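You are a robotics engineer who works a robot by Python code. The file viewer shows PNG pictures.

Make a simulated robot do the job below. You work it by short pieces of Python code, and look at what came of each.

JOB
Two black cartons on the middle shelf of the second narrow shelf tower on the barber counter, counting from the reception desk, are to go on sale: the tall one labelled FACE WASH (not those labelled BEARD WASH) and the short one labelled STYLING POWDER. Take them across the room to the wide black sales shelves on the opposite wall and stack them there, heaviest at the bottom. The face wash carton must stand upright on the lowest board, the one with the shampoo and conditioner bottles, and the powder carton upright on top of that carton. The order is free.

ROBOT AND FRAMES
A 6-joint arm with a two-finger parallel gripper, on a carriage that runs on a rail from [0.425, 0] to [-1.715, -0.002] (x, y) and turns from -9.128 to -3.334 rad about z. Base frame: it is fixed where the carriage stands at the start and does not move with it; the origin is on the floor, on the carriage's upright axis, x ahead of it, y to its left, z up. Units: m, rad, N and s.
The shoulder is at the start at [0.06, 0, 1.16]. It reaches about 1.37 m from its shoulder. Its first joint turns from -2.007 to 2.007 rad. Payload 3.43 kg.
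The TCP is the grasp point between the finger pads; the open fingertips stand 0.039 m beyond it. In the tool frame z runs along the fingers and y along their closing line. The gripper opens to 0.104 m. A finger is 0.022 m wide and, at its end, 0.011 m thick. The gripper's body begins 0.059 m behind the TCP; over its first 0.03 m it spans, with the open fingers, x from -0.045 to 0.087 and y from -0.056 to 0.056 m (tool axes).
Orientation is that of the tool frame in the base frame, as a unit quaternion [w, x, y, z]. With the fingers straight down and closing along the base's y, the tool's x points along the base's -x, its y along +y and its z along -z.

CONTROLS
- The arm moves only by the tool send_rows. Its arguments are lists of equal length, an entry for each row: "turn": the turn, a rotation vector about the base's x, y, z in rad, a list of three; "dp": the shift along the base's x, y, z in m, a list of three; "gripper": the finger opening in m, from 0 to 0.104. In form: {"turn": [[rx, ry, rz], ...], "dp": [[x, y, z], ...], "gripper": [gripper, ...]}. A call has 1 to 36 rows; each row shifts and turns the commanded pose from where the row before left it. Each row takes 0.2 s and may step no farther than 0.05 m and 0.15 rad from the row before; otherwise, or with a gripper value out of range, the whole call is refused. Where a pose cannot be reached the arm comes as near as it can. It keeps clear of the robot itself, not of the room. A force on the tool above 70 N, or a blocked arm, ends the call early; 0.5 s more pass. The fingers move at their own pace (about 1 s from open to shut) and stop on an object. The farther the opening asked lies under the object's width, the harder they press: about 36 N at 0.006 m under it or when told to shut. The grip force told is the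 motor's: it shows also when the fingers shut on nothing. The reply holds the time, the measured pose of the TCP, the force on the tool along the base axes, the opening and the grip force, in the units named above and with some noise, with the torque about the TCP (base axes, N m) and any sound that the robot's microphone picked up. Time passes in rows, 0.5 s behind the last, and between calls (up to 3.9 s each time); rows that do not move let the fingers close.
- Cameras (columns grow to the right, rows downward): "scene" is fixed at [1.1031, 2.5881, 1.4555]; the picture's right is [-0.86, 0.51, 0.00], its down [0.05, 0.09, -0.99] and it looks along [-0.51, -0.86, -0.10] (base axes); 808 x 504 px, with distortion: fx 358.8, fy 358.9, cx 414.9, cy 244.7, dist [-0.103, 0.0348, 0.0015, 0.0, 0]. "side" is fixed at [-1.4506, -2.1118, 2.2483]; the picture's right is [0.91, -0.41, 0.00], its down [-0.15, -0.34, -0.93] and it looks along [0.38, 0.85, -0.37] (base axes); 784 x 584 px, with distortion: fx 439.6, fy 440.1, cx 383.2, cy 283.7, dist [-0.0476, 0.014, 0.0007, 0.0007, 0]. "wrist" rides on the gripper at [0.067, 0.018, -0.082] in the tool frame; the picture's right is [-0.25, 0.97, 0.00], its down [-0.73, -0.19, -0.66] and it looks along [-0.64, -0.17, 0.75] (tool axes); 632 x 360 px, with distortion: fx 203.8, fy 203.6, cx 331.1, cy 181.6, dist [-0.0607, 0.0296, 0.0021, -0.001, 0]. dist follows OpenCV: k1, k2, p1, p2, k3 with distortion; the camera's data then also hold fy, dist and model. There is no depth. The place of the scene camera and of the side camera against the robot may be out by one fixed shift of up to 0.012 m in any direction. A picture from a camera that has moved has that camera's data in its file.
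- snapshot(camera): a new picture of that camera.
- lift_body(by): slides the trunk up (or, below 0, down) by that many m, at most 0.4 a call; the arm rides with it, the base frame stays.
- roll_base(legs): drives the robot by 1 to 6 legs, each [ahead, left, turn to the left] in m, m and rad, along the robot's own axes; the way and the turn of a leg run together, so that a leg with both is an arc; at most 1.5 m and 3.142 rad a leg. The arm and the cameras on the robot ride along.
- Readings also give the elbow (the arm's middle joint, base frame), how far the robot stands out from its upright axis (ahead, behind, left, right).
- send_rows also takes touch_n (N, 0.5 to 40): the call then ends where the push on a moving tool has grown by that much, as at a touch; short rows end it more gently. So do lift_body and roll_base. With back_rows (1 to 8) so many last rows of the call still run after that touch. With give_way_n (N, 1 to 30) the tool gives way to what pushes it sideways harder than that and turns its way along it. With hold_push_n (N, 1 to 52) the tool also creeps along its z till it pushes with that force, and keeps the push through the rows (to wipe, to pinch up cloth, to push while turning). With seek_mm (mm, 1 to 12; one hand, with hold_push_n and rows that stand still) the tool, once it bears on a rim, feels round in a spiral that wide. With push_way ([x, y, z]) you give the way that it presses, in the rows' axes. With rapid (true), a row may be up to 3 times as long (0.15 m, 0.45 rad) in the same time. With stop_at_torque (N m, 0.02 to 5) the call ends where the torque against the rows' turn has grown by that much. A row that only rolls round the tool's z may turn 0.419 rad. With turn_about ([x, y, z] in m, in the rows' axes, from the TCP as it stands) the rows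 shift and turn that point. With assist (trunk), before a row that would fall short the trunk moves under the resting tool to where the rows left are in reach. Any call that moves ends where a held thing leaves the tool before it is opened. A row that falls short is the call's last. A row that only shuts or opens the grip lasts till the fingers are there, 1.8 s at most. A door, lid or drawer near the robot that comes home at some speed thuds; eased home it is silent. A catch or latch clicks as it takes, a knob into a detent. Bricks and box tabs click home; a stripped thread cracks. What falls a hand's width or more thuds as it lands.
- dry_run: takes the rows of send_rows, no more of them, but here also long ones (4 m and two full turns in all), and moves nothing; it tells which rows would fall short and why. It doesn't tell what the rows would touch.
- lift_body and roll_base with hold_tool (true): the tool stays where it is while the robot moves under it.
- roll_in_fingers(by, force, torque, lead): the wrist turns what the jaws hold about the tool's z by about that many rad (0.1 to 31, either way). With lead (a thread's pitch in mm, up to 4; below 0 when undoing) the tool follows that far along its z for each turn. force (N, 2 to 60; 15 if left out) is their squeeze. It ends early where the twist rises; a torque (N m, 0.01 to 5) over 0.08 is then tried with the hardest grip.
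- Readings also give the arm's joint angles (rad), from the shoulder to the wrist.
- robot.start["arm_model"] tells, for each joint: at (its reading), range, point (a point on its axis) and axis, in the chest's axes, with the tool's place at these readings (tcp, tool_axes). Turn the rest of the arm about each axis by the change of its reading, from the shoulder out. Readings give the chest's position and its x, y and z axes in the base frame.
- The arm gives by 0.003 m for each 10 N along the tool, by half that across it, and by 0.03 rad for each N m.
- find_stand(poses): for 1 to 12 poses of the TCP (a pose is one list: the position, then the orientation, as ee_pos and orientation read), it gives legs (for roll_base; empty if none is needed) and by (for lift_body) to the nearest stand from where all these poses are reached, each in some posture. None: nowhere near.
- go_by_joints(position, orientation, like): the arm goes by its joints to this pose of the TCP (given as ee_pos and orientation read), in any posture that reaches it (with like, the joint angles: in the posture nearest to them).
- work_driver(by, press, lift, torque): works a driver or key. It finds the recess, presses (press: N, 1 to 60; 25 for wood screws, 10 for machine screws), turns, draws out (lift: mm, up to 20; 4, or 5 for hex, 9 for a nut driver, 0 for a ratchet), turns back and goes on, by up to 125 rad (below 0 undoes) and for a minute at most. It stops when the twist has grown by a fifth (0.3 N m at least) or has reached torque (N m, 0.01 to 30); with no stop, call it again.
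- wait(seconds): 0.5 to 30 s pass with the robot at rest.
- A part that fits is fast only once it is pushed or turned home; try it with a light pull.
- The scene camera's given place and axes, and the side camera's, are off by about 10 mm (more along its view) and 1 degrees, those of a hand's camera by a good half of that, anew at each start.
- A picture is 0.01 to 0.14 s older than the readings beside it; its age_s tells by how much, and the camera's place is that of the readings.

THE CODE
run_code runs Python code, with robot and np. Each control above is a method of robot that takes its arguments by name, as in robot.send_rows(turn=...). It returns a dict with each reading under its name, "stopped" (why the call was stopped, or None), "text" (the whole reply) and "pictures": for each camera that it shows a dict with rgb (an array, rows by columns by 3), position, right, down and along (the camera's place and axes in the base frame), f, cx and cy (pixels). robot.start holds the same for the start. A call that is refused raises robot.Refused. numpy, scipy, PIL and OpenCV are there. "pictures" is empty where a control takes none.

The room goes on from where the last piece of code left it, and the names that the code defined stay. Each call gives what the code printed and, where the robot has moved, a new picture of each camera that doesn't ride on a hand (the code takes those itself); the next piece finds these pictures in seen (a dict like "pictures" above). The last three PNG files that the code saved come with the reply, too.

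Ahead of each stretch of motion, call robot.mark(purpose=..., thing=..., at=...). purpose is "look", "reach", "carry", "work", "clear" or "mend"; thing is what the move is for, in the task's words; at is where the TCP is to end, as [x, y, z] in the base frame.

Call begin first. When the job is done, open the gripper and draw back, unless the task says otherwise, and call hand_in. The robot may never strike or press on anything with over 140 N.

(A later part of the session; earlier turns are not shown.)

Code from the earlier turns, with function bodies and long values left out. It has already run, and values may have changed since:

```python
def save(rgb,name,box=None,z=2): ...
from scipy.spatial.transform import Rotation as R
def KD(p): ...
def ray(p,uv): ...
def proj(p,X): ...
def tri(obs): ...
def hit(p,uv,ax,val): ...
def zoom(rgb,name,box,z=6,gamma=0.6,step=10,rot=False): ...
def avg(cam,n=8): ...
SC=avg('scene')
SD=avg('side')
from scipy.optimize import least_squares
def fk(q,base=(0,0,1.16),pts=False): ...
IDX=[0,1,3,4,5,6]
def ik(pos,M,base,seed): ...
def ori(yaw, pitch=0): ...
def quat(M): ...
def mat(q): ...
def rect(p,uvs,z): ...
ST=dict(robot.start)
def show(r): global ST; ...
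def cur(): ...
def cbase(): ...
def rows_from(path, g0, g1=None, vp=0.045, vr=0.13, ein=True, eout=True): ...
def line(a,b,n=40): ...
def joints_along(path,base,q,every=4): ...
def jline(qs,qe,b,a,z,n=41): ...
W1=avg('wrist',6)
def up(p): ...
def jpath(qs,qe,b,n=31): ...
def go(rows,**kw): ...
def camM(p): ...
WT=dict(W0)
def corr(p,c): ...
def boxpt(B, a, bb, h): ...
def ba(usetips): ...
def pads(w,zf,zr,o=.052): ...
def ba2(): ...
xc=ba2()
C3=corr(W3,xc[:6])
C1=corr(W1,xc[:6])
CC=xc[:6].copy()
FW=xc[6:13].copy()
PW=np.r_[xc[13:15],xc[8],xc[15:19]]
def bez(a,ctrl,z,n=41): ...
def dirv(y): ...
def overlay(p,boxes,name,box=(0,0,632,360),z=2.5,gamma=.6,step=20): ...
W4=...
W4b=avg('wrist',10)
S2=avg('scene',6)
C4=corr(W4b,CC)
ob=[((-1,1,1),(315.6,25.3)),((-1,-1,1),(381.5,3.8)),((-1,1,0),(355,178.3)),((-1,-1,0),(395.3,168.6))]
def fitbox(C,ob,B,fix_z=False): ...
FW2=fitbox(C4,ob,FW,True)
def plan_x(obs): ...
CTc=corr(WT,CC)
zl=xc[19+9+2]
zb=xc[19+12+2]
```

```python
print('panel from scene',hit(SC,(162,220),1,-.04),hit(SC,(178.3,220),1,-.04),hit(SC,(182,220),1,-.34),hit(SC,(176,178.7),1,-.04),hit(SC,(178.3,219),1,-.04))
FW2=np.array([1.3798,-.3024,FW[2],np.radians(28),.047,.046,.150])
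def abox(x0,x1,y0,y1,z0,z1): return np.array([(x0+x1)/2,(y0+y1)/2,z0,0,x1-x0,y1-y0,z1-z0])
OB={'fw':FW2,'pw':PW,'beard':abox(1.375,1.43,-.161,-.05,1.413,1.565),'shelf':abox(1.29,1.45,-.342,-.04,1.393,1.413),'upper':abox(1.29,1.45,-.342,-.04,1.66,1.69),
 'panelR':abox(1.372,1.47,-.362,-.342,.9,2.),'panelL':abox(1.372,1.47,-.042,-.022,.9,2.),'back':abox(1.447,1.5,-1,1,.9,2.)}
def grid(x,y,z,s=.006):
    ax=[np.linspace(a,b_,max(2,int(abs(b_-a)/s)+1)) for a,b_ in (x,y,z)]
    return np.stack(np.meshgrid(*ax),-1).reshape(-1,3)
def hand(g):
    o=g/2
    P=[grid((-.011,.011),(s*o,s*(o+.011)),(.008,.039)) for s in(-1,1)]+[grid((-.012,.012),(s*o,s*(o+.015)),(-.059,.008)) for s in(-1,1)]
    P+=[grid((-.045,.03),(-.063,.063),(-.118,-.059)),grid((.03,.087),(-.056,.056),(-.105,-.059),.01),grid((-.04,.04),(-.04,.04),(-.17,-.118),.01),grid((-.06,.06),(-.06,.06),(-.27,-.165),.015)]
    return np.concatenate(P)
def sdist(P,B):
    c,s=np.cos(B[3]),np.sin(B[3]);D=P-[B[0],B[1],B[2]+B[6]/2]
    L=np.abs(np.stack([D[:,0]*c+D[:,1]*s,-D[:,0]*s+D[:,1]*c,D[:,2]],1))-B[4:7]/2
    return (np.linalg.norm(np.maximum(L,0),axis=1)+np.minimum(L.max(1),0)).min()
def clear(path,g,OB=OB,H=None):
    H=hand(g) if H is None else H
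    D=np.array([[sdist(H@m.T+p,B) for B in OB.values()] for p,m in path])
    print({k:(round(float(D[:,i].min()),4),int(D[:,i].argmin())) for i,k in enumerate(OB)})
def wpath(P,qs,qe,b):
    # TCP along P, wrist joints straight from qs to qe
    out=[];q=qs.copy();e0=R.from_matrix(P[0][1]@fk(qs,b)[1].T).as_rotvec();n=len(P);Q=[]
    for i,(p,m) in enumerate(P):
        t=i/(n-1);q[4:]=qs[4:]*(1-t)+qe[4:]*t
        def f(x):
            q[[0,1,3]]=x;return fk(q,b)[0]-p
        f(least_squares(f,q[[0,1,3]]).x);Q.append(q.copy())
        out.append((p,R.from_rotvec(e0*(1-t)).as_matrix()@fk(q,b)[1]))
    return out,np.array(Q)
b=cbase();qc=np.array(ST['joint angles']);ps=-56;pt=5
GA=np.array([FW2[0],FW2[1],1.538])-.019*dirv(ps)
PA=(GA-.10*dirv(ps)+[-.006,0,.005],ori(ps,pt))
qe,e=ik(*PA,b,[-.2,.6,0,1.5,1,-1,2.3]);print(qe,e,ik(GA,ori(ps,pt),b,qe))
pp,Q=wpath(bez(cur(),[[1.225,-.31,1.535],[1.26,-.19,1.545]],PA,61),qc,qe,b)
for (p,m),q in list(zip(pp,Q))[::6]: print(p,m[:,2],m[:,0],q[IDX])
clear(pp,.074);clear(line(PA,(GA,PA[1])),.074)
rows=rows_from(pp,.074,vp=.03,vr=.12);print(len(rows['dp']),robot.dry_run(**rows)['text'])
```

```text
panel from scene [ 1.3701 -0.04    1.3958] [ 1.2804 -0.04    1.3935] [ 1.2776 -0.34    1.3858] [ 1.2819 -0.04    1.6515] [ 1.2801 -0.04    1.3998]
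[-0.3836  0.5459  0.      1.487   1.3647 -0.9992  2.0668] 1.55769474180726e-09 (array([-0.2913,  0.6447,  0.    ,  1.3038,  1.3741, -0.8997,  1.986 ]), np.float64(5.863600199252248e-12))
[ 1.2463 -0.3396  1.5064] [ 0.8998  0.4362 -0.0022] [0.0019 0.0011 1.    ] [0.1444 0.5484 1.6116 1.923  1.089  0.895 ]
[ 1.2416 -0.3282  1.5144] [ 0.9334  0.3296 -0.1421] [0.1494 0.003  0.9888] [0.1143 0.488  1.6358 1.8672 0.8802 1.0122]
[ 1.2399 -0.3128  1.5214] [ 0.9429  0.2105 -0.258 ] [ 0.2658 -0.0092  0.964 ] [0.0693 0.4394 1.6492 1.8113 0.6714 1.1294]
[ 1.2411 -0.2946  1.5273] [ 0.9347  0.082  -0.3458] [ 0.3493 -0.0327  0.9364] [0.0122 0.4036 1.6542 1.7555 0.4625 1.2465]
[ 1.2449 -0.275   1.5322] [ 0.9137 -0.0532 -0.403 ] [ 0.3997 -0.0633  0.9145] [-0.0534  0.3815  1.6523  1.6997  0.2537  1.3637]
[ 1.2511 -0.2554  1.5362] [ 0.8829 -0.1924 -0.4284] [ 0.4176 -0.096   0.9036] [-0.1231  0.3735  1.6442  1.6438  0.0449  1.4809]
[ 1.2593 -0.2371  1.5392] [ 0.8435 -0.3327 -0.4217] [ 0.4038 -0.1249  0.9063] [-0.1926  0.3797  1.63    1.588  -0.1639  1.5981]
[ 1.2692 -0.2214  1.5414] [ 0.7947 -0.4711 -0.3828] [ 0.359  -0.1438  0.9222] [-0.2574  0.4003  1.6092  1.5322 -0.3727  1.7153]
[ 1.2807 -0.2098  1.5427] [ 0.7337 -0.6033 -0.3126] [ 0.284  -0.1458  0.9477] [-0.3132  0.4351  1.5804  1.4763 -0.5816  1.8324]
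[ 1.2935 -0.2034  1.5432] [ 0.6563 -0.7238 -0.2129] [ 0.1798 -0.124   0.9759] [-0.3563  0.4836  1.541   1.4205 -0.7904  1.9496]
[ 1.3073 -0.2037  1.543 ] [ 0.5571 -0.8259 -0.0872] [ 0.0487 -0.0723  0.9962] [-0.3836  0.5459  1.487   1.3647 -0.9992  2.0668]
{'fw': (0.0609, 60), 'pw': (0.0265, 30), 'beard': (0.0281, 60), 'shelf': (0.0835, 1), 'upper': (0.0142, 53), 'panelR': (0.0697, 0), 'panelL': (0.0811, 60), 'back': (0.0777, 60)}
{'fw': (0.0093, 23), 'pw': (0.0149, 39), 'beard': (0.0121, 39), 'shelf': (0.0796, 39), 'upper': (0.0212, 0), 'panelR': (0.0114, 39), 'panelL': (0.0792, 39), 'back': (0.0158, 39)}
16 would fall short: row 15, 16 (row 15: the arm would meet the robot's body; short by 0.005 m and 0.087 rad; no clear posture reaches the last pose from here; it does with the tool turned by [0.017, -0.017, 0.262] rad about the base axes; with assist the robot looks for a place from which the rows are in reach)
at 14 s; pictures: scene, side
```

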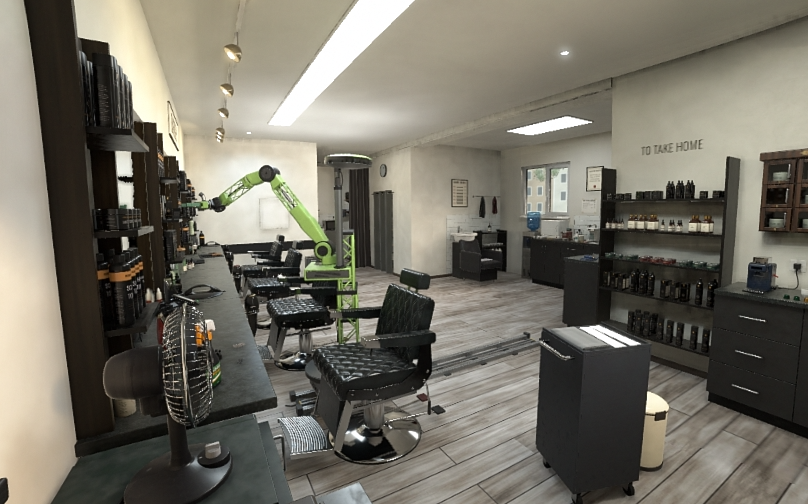

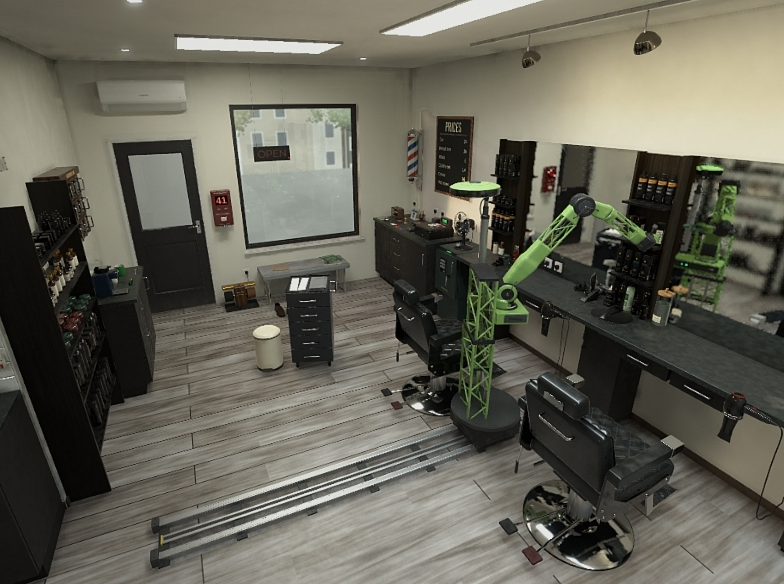

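```python
zoom(W1['rgb'],'w1.png',(305,230,450,300),8,step=5,gamma=.5)
for uv in [(375,255),(375,260),(375,262)]: print(hit(C1,uv,0,1.29))
ps=-57
GA=np.array([FW2[0],FW2[1],1.536])-.018*dirv(ps)
PA=(GA-.066*dirv(ps)+[-.003,0,.002],ori(-54,pt))
qe,e=ik(*PA,b,[-.2,.6,0,1.5,1,-1,2.3]);print(qe,e,ik(GA,ori(ps,pt),b,qe))
pp,Q=wpath(bez(cur(),[[1.245,-.29,1.532],[1.285,-.205,1.538]],PA,61),qc,qe,b)
clear(pp,.074);clear(line(PA,(GA,ori(ps,pt))),.074);print(Q[:,0].min())
rows=rows_from(pp,.074,vp=.03,vr=.11);print(len(rows['dp']),robot.dry_run(**rows)['text'])
r2=rows_from(line(PA,(GA,ori(ps,pt))),.074,vp=.02)
print(robot.dry_run(**{k:rows[k]+r2[k] for k in rows})['text'])
```

```text
[ 1.29   -0.1828  1.6644]
[ 1.29   -0.1849  1.6773]
[ 1.29   -0.1857  1.6823]
[-0.3454  0.5745  0.      1.4431  1.3328 -0.9318  2.0663] 4.744419161617956e-10 (array([-0.2933,  0.6514,  0.    ,  1.2948,  1.3857, -0.917 ,  1.9787]), np.float64(1.4549581820408518e-13))
{'fw': (0.0248, 60), 'pw': (0.0183, 60), 'beard': (0.0253, 60), 'shelf': (0.0802, 60), 'upper': (0.0128, 49), 'panelR': (0.0697, 0), 'panelL': (0.0822, 60), 'back': (0.0537, 60)}
{'fw': (0.0111, 23), 'pw': (0.0129, 39), 'beard': (0.01, 39), 'shelf': (0.0776, 39), 'upper': (0.0262, 0), 'panelR': (0.0114, 39), 'panelL': (0.0753, 39), 'back': (0.0151, 39)}
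-0.3453917012803725
17 every row is in reach
every row is in reach
at 14 s; pictures: scene, side, w1.png
```

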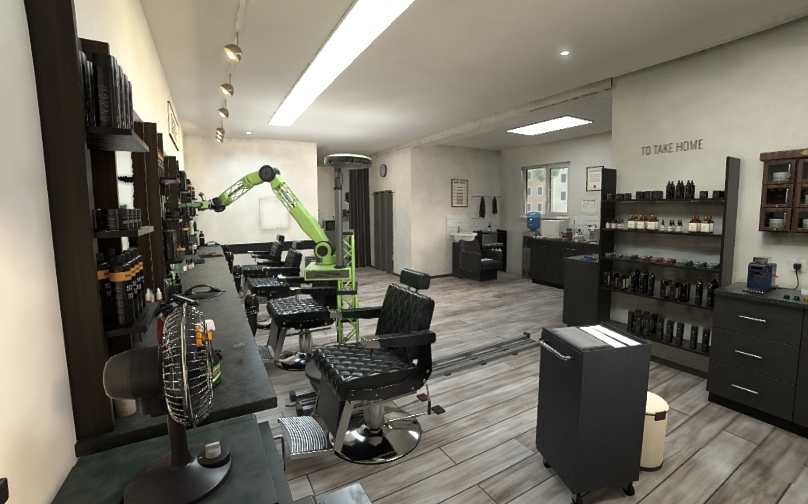

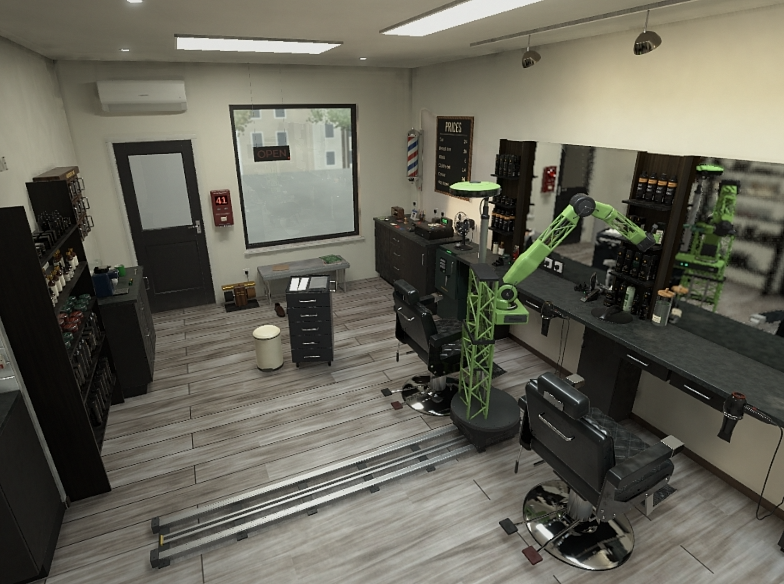

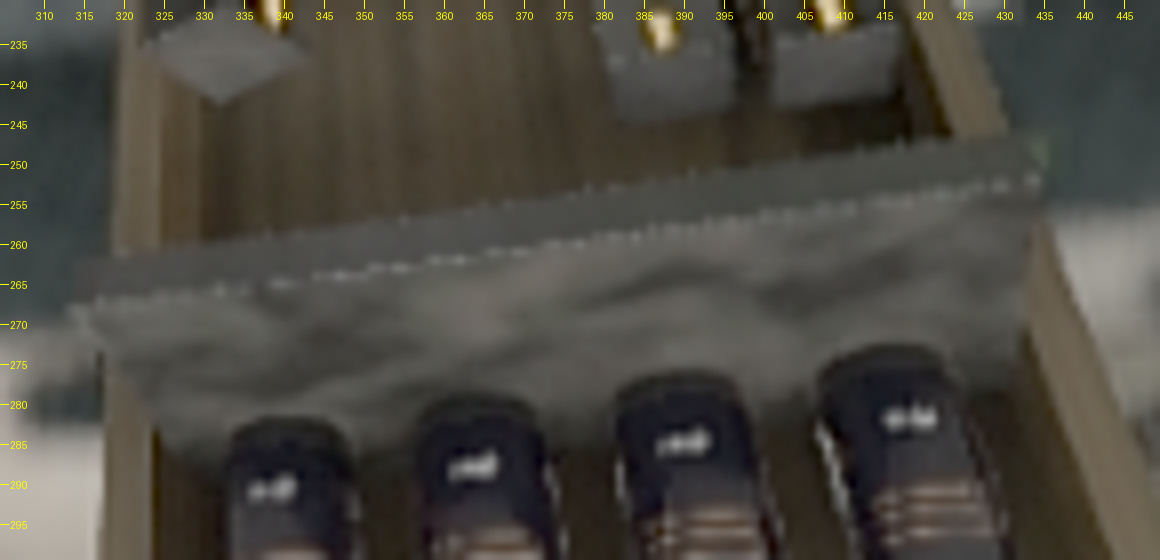

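```python
pp,Q=wpath(bez(cur(),[[1.235,-.30,1.525],[1.268,-.212,1.536]],PA,61),qc,qe,b)
clear(pp,.074);print(Q[:,0].min())
robot.mark(purpose='reach',thing='FACE WASH carton',at=GA.tolist())
if go(rows_from(pp,.074,vp=.025,vr=.10)):
    W5=avg('wrist',10);overlay(corr(W5,CC),[FW2,PW],'w5.png')
```

```text
{'fw': (0.0248, 60), 'pw': (0.0182, 28), 'beard': (0.0253, 60), 'shelf': (0.0802, 12), 'upper': (0.0154, 51), 'panelR': (0.0697, 0), 'panelL': (0.0822, 60), 'back': (0.0537, 60)}
-0.34539170098740923
t: 18.1
ee_pos: [1.3306, -0.2319, 1.5375]
orientation: [0.306, 0.657, -0.337, 0.601]
ft_force: [0.3, 0.0, 0.7]
wrist_torque: [0.02, 0.0, 0.01]
gripper_width: 0.0738
grip_force: 0.1
joint angles: [-0.346, 0.572, 0.0, 1.445, 1.337, -0.934, 2.068]
elbow: [0.7696, -0.041, 1.7155]
joints allow a turn about the tool's z of: [0.873, -5.061]
trunk travel left (down, up): [-0.775, 0.215]
robot x, y, heading: [0.3009, -0.0002, -0.384]
stands out: [1.094, 2.13, 0.38, 0.977]
chest position: [0.3021, 0.0007, 1.1596]
chest axes: [[0.9256, -0.3786, -0.0001], [0.3786, 0.9256, 0.0], [0.0, 0.0, 1.0]]
at 18 s; pictures: scene, side, w5.png
```

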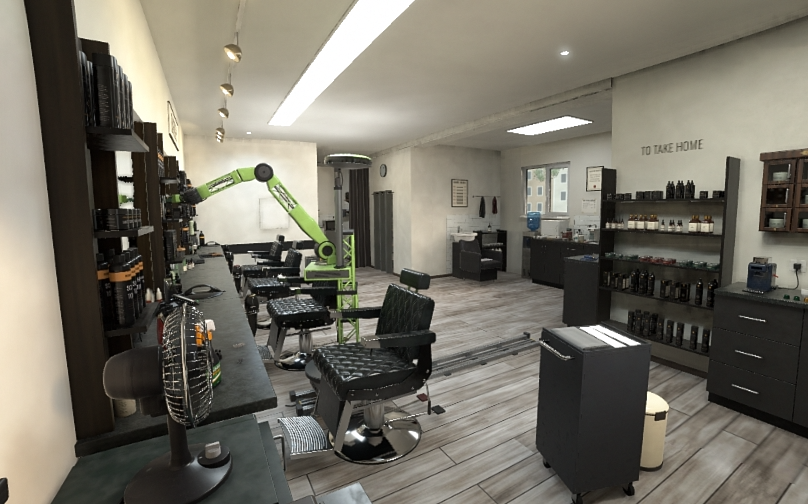

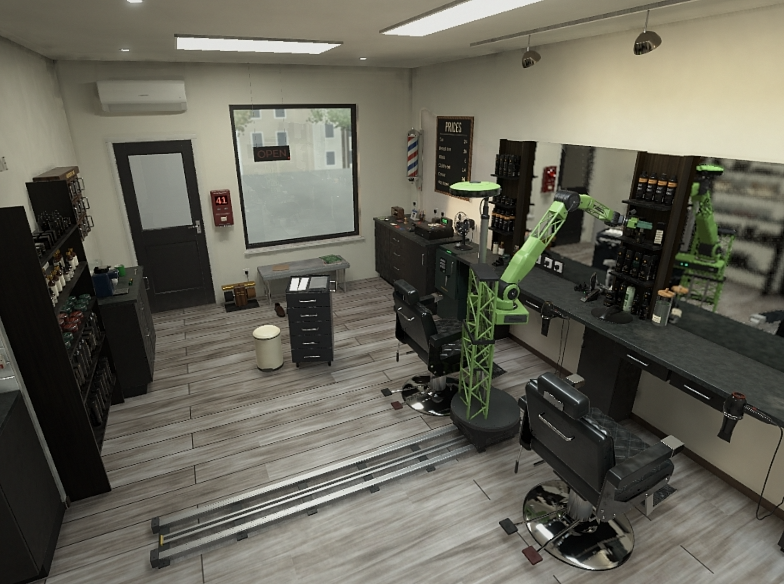

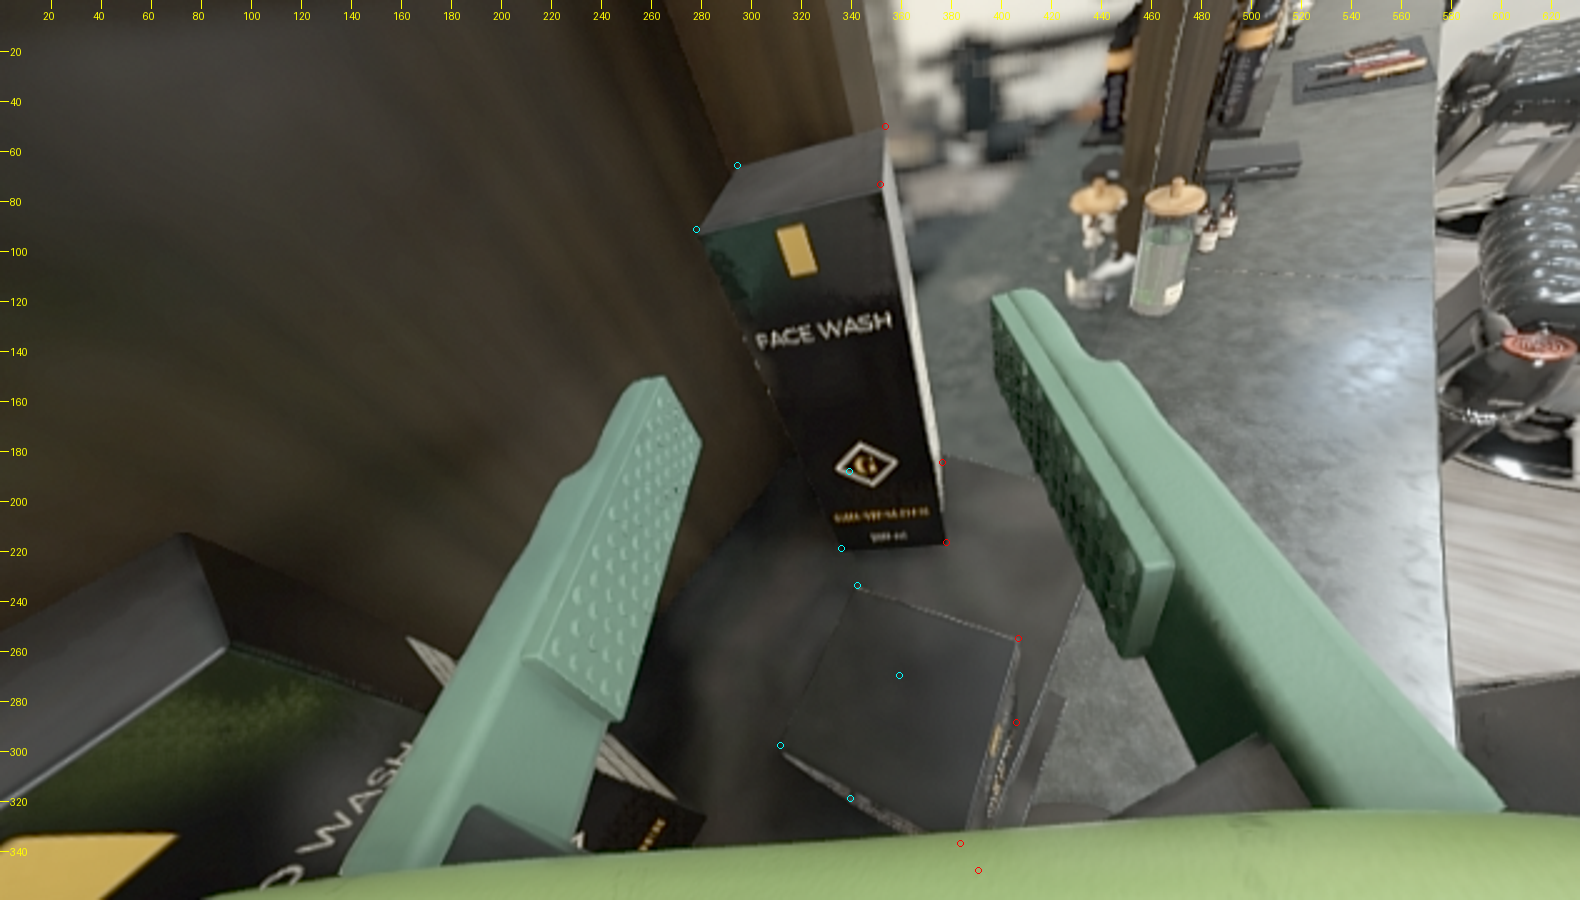

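```python
C5=corr(W5,CC)
zoom(W5['rgb'],'w5.png',(260,40,400,230),6,gamma=.5)
ob=[((-1,1,1),(352.3,75.5)),((-1,-1,1),(353.5,50.3)),((1,1,1),(278.5,93.3)),((1,-1,1),(294.5,66.3)),((1,1,0),(336,219.5)),((-1,1,0),(377.6,217.3))]
fitbox(C5,ob,FW2);FW3=fitbox(C5,ob,FW2,True)
print('beard',hit(C5,(282,326),2,FW[2]),hit(C5,(91,258),2,1.563),hit(C5,(91,258),1,-.160))
print('panel',plan_x([(C4,(403,110)),(C5,(335,20))]))
```

```text
[ 1.3795 -0.3017  1.4128  0.4884] 27.98564788333524 [-0.4565 -0.5331  0.2742  0.8374 -0.3366 -0.65    0.1091  0.6053  0.2502
  0.1265  0.6421 -0.054  -0.    ]
[ 1.379  -0.301   1.4133  0.4877] 27.942616850452847 [-0.3861 -0.9499  0.3886  0.3495 -0.79   -0.9211 -0.1211  0.2314  0.2254
  0.4687  0.7878  0.3245 -0.2405]
beard [ 1.3747 -0.1597  1.4134] [ 1.3733 -0.1604  1.563 ] [ 1.3747 -0.16    1.5624]
panel [ 1.3862 -0.3418]
at 18 s; pictures: w5.png
```

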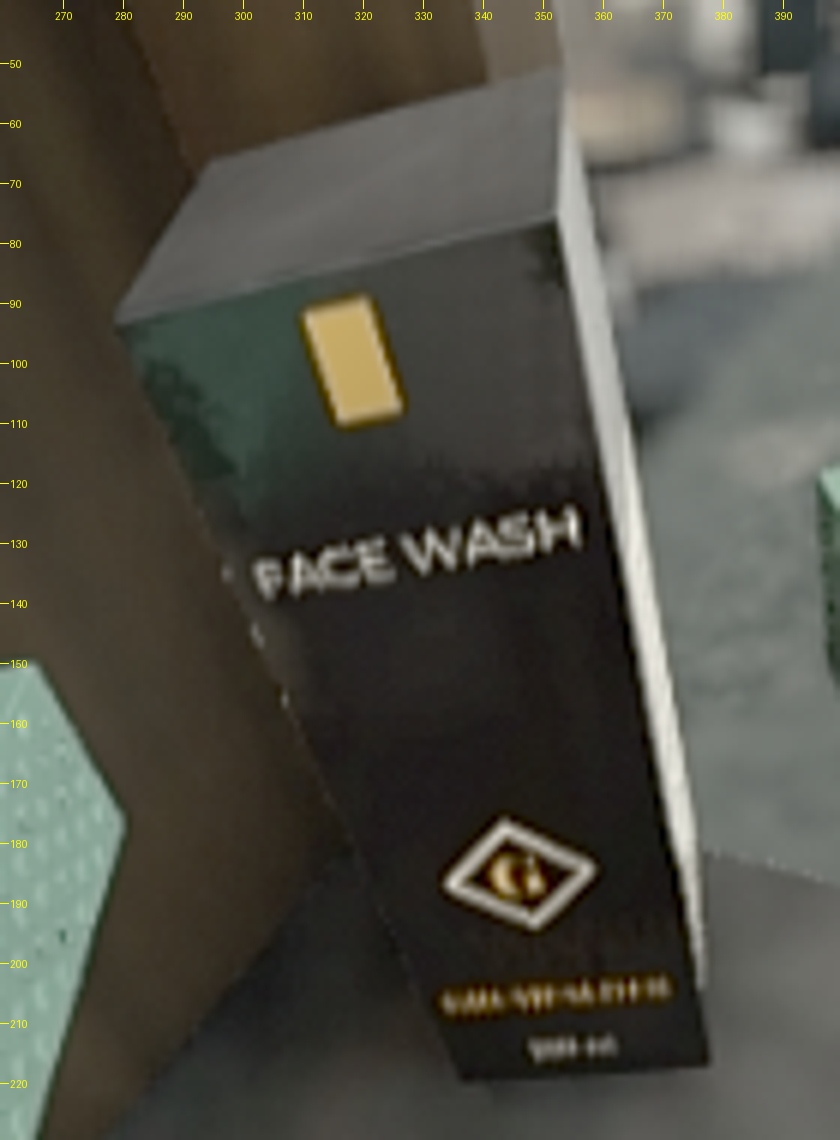

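```python
FW3[:2]=[1.3794,-.3016];OB['fw']=FW3;OB['panelR']=abox(1.382,1.47,-.362,-.3418,.9,2.)
GA=np.array([FW3[0],FW3[1],1.535])-.015*dirv(ps)
pp=line(cur(),(GA,ori(ps,pt)));clear(pp,.074)
def still(g,n=1): return dict(turn=[[0,0,0]]*n,dp=[[0,0,0]]*n,gripper=[g]*n)
if go(rows_from(pp,.074,vp=.015),touch_n=6):
    W6=avg('wrist',4);overlay(corr(W6,CC),[FW3,PW],'w6.png')
```

```text
{'fw': (0.0108, 21), 'pw': (0.012, 39), 'beard': (0.0099, 39), 'shelf': (0.0766, 39), 'upper': (0.0262, 0), 'panelR': (0.0201, 39), 'panelL': (0.0752, 39), 'back': (0.0138, 39)}
t: 21.4
ee_pos: [1.3699, -0.2884, 1.5354]
orientation: [0.323, 0.649, -0.35, 0.593]
ft_force: [0.3, -0.6, 0.4]
wrist_torque: [0.0, 0.02, -0.03]
gripper_width: 0.0738
grip_force: 0.0
joint angles: [-0.291, 0.653, 0.0, 1.295, 1.382, -0.913, 1.977]
elbow: [0.8111, -0.0677, 1.6793]
joints allow a turn about the tool's z of: [1.047, -4.887]
trunk travel left (down, up): [-0.775, 0.215]
robot x, y, heading: [0.301, -0.0002, -0.384]
stands out: [1.154, 2.13, 0.38, 0.977]
chest position: [0.3021, 0.0007, 1.1596]
chest axes: [[0.9256, -0.3786, -0.0001], [0.3786, 0.9256, 0.0], [0.0001, 0.0, 1.0]]
at 21 s; pictures: scene, side, w6.png
```

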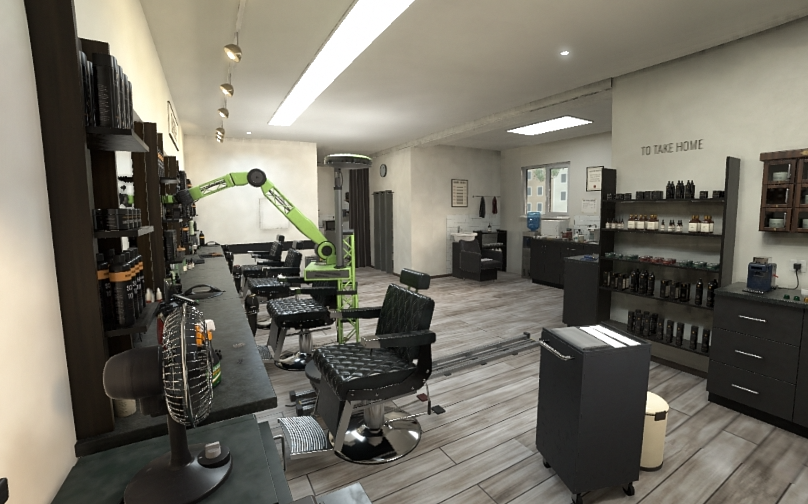

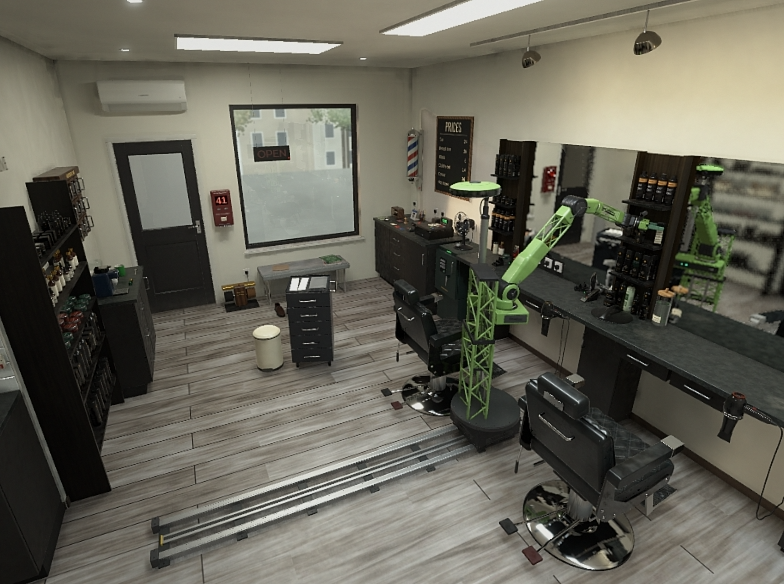

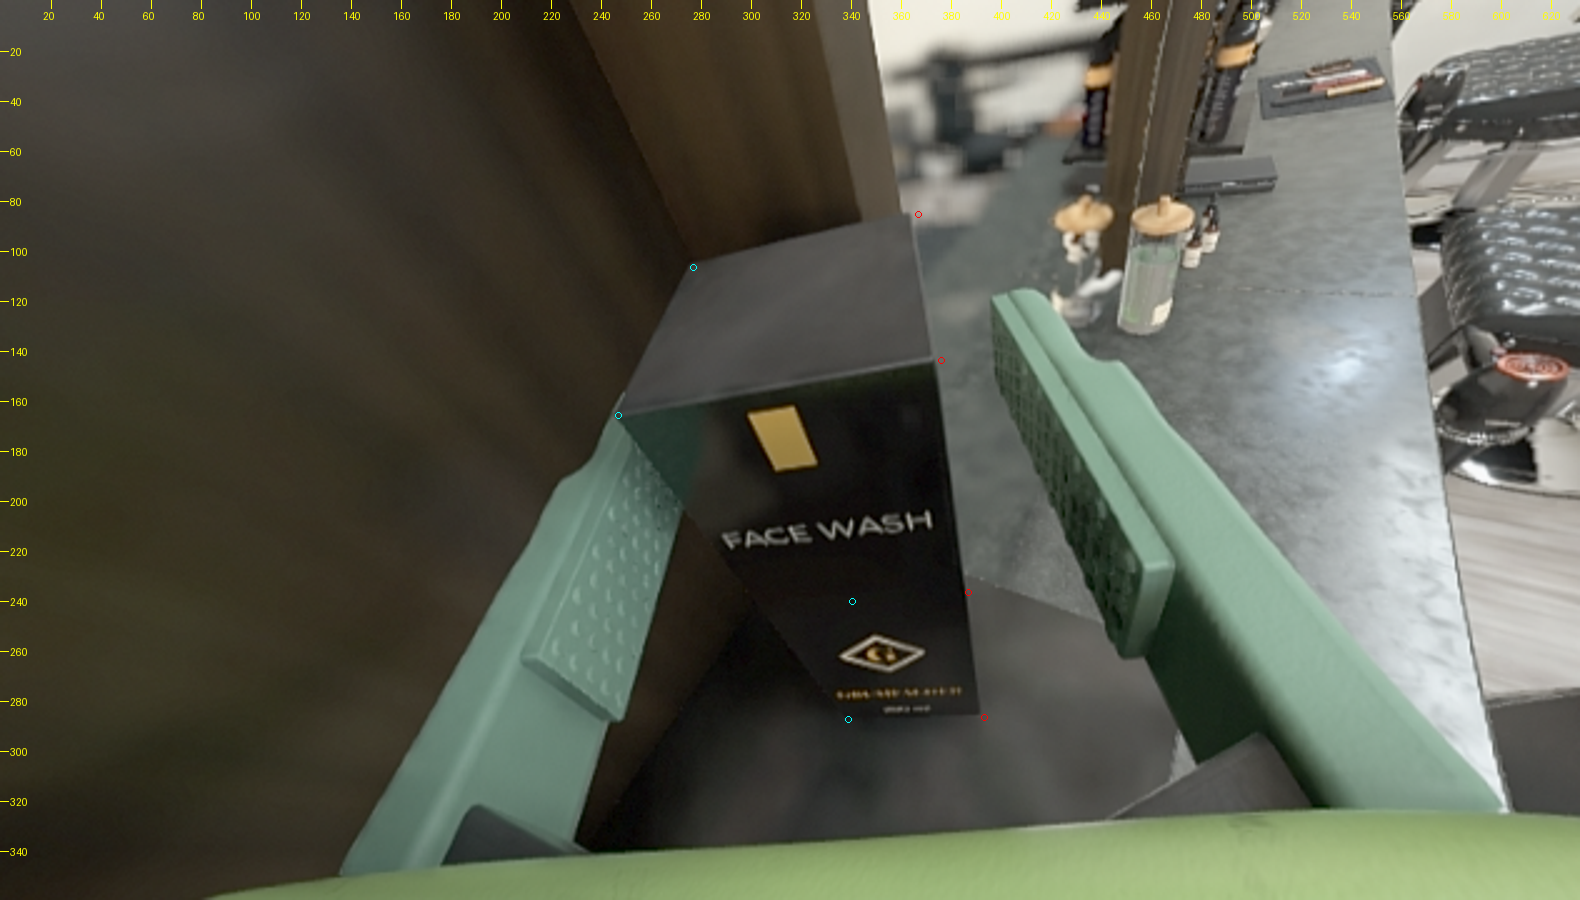

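```python
show(robot.send_rows(**still(.041)))
W7=avg('wrist',6);GP=cur();zoom(W7['rgb'],'w7.png',(220,60,460,320),4,gamma=.5)
```

```text
t: 22.5
ee_pos: [1.3699, -0.2886, 1.5356]
orientation: [0.322, 0.65, -0.351, 0.593]
ft_force: [0.3, 0.4, 0.9]
mean force: [0.08, -0.04, 0.2]
wrist_torque: [0.0, 0.02, 0.01]
gripper_width: 0.0479
grip_force: 34.6
joint angles: [-0.291, 0.653, 0.0, 1.295, 1.384, -0.911, 1.976]
elbow: [0.8111, -0.0677, 1.6793]
joints allow a turn about the tool's z of: [1.047, -4.887]
trunk travel left (down, up): [-0.775, 0.215]
robot x, y, heading: [0.3009, -0.0002, -0.384]
stands out: [1.143, 2.13, 0.38, 0.977]
chest position: [0.302, 0.0007, 1.1596]
chest axes: [[0.9256, -0.3786, 0.0], [0.3786, 0.9256, 0.0], [0.0, 0.0, 1.0]]
at 23 s; pictures: scene, side, w7.png
```

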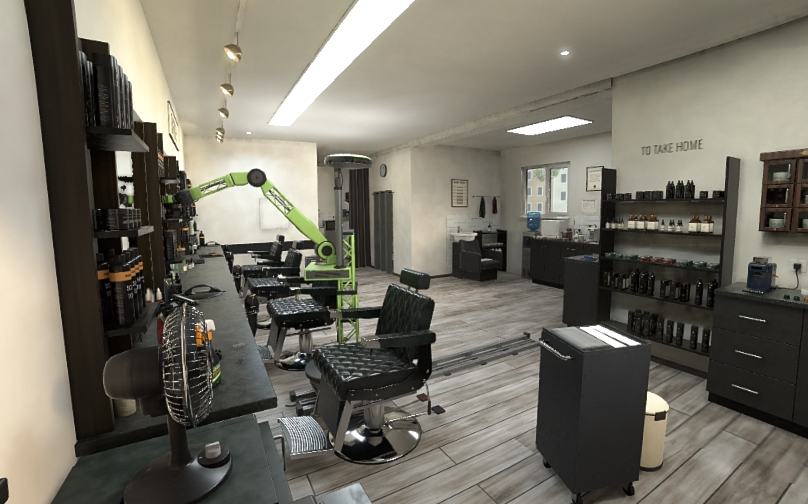

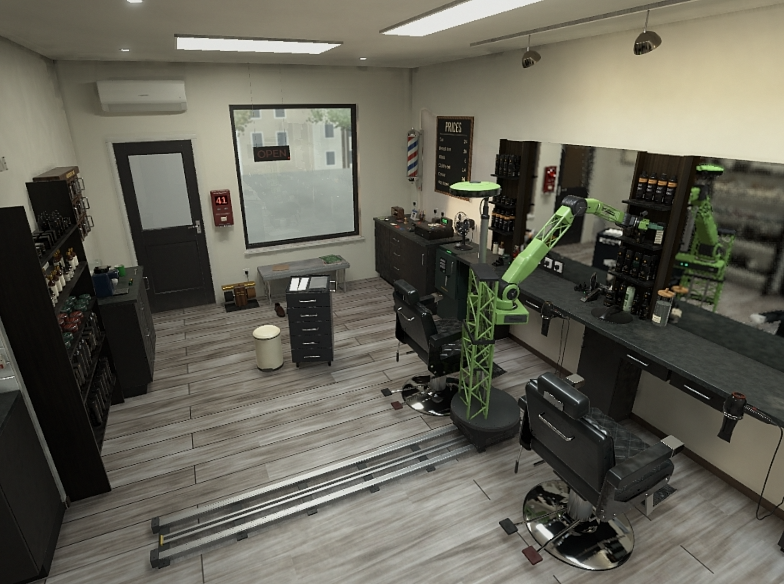

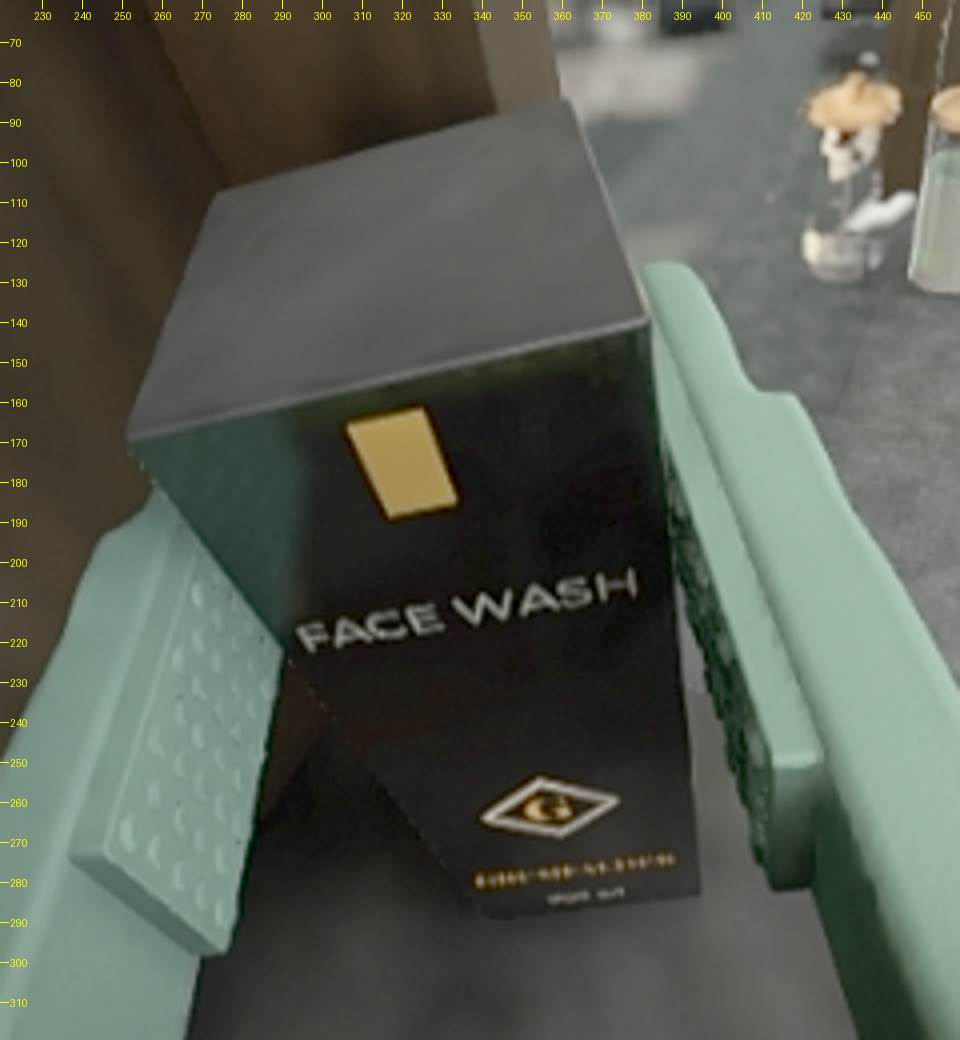

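```python
C7=corr(W7,CC)
ob=[((-1,1,1),(251.3,169.3)),((-1,-1,1),(381.8,139.5)),((1,1,1),(273.5,107.7)),((1,-1,1),(361.5,84.3)),((-1,1,0),(341.5,289)),((-1,-1,0),(394.5,283))]
B0=np.array([1.38,-.302,FW[2],np.radians(-57),.047,.047,.150])
s=least_squares(lambda x:np.r_[np.concatenate([proj(C7,boxpt(x,*a))[0]-uv for a,uv in ob]),(x[2]-FW[2])*1e4],B0,x_scale=.01);print(s.x,np.degrees(s.x[3]),s.fun)
FH=s.x;FWt=GP[1].T@(FH[:3]-GP[0]);print('bottom centre in tool',FWt,FH[:3]-GP[0])
def boxcloud(B):
    return np.array([boxpt(B,a,b_,h) for a in np.linspace(-1,1,6) for b_ in np.linspace(-1,1,6) for h in np.linspace(0,1,12)])
HC=(boxcloud(FH)-GP[0])@GP[1]
print(robot.find_stand(poses=[[-2.26,.68,.457]+quat(ori(180,5)),[-2.05,.68,.56]+quat(ori(180,5))]))
print('left chair',hit(SC,(376,440),2,0),tri([(SC,(416,278)),(SD,(406,289))]),'right chair head',tri([(SC,(334,254)),(SD,(563,393))]))
for uv in [(363,343),(336,314),(314,352),(436,338)]: print(uv,hit(SC,uv,2,.8),hit(SC,uv,2,.62))
```

```text
[ 1.38   -0.3029  1.4134 -0.9927  0.048   0.0469  0.1497] -56.87791676433195 [-0.1449  0.0381 -0.3328 -0.0596  0.3597  0.4159 -0.0109 -0.318  -0.02
  0.1371  0.684  -0.1683 -0.    ]
bottom centre in tool [-0.1202 -0.001   0.0284] [ 0.0101 -0.0143 -0.1222]
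{'stopped': None, 'text': 'legs: None\nby: None', 'legs': None, 'by': None, 'pictures': {}}
left chair [0.2576 0.6738 0.    ] (array([-0.0655,  0.597 ,  1.0015]), [array([-2.3,  0.3]), array([-2. , -0.2])]) right chair head (array([ 0.0033, -0.8937,  1.0112]), [array([-1.4, -0.9]), array([-3.2,  1.8])])
(363, 343) [0.4629 1.0058 0.8   ] [0.2871 0.5713 0.62  ]
(336, 314) [0.4221 0.4674 0.8   ] [ 0.2351 -0.115   0.62  ]
(314, 352) [0.7043 1.0007 0.8   ] [0.5948 0.5647 0.62  ]
(436, 338) [0.1151 1.1291 0.8   ] [-0.1562  0.7285  0.62  ]
at 23 s; pictures: scene, side
```

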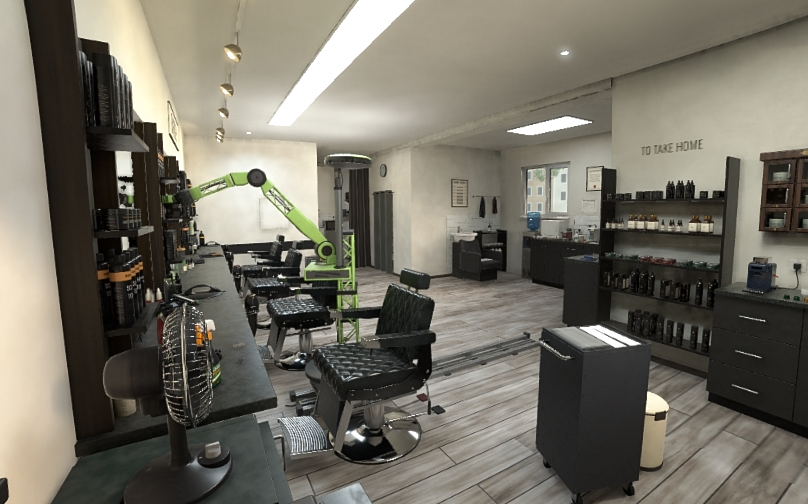

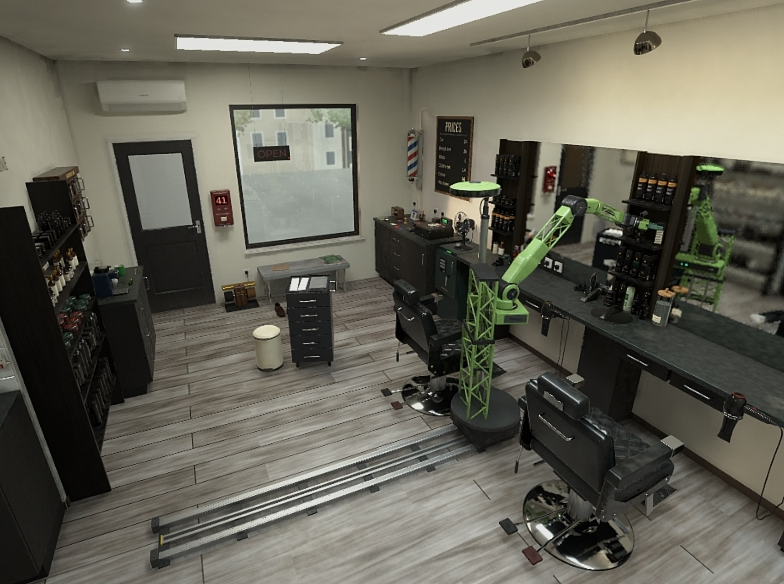

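```python
X,e=tri([(SC,(305,263.5)),(SD,(529,307))]);print('front right top',X,e)
print('rear left',*tri([(SC,(361,265)),(SD,(458.5,296))]))
print('front left',hit(SC,(317.5,270),0,X[0]),hit(SC,(317.5,281),0,X[0]))
zoom(SD['rgb'],'side0.png',(380,265,510,420),6,gamma=.5)
zoom(SC['rgb'],'scene0.png',(300,250,450,420),6,gamma=.5)
b=cbase();qc=np.array(ST['joint angles']);a=cur()
OUT=(a[0]+[-.16,-.012,.012],a[1])
p1=bez(a,[a[0]+[0,0,.016],a[0]+[-.004,0,.012],a[0]+[-.05,-.01,.012]],OUT)
O2={k:v for k,v in OB.items() if k!='fw'}
clear(p1,.048,O2);clear(p1[6:],.048,O2,HC)
q1=joints_along(p1,b,qc,10)
for bx,h,tz in [(-1.25,2.3,.76),(-1.35,2.25,.76),(-1.55,2.1,1.16),(-1.6,2.05,1.16),(-1.5,2.15,1.16)]:
    for p in [(-2.26,.68,.457),(-2.05,.68,.6),(-2.0,.68,1.3)]:
        print(bx,h,tz,p,*ik(np.array(p),ori(180,5),(bx,h,tz),[0,1,0,1,2,1,.5]))
```

```text
front right top [ 0.4698 -0.1322  1.0494] [array([-1. , -0.8]), array([-1.2,  1. ])]
rear left [0.15   0.2077 1.0551] [array([-0.8, -0.3]), array([-0.9,  0.3])]
front left [0.4698 0.2456 1.0498] [0.4698 0.237  0.9739]
{'pw': (0.0127, 0), 'beard': (0.011, 0), 'shelf': (0.0776, 0), 'upper': (0.016, 22), 'panelR': (0.0124, 0), 'panelL': (0.0764, 0), 'back': (0.026, 0)}
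{'pw': (0.0404, 26), 'beard': (0.1091, 0), 'shelf': (0.0076, 0), 'upper': (0.0847, 17), 'panelR': (0.0112, 0), 'panelL': (0.2281, 0), 'back': (0.0353, 0)}
[ 1.3699 -0.2886  1.5356] [-0.2914  0.6506  1.2957  1.3872 -0.912   1.9753] 0.0
[ 1.3661 -0.2891  1.5455] [-0.2904  0.6407  1.2936  1.3959 -0.909   1.9605] 0.0
[ 1.3459 -0.2919  1.5478] [-0.2851  0.6095  1.3504  1.3736 -0.9088  1.9936] 0.0
[ 1.2973 -0.2966  1.5477] [-0.2733  0.5405  1.4848  1.3174 -0.913   2.0773] 0.0
[ 1.2099 -0.3006  1.5476] [-0.2545  0.4245  1.6996  1.2325 -0.926   2.2022] 0.0
-1.25 2.3 0.76 (-2.26, 0.68, 0.457) [-0.143   1.4053  0.      1.1322  2.3052  1.0414  0.437 ] 1.2602533342308899e-09
-1.25 2.3 0.76 (-2.05, 0.68, 0.6) [0.0189 1.0961 0.     1.6916 2.2251 1.2589 0.2796] 2.195817512673476e-13
-1.25 2.3 0.76 (-2.0, 0.68, 1.3) [0.066  0.4561 0.     1.3026 1.6078 0.9036 1.4001] 5.546747207279812e-09
-1.35 2.25 0.76 (-2.26, 0.68, 0.457) [-0.1258  1.3356  0.      1.3811  2.3013  1.186   0.3132] 6.46351873093743e-09
-1.35 2.25 0.76 (-2.05, 0.68, 0.6) [0.0629 1.0618 0.     1.8477 2.1576 1.3519 0.1934] 2.0526188782011228e-10
-1.35 2.25 0.76 (-2.0, 0.68, 1.3) [0.1174 0.3673 0.     1.453  1.6262 1.0054 1.3303] 9.193203588655667e-13
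-1.55 2.1 1.16 (-2.26, 0.68, 0.457) [-0.109   1.861   0.      1.0864  2.1863  1.3694  0.1588] 5.853015207727446e-11
-1.55 2.1 1.16 (-2.05, 0.68, 0.6) [ 0.1422  1.6182  0.      1.6427  1.9651  1.529  -0.1106] 3.3358584104155386e-09
-1.55 2.1 1.16 (-2.0, 0.68, 1.3) [0.2123 0.5805 0.     2.106  1.8198 1.3544 0.4417] 5.577996891196202e-11
-1.6 2.05 1.16 (-2.26, 0.68, 0.457) [-0.1097  1.8481  0.      1.1699  2.1472  1.4155  0.1039] 2.158507594377043e-12
-1.6 2.05 1.16 (-2.05, 0.68, 0.6) [ 0.1579  1.6192  0.      1.6801  1.9016  1.5342 -0.1497] 6.374157546399066e-09
-1.6 2.05 1.16 (-2.0, 0.68, 1.3) [0.2313 0.5687 0.     2.1382 1.7602 1.3878 0.428 ] 2.2495414082286593e-10
-1.5 2.15 1.16 (-2.26, 0.68, 0.457) [-0.1048  1.8799  0.      0.9871  2.2171  1.3134  0.219 ] 8.63113192697136e-10
-1.5 2.15 1.16 (-2.05, 0.68, 0.6) [ 0.1302  1.6183  0.      1.5977  2.0247  1.5161 -0.0672] 1.666116219533236e-09
-1.5 2.15 1.16 (-2.0, 0.68, 1.3) [0.1966 0.5952 0.     2.0664 1.8747 1.3192 0.458 ] 1.2170529289238074e-11
at 23 s; pictures: side0.png, scene0.png
```

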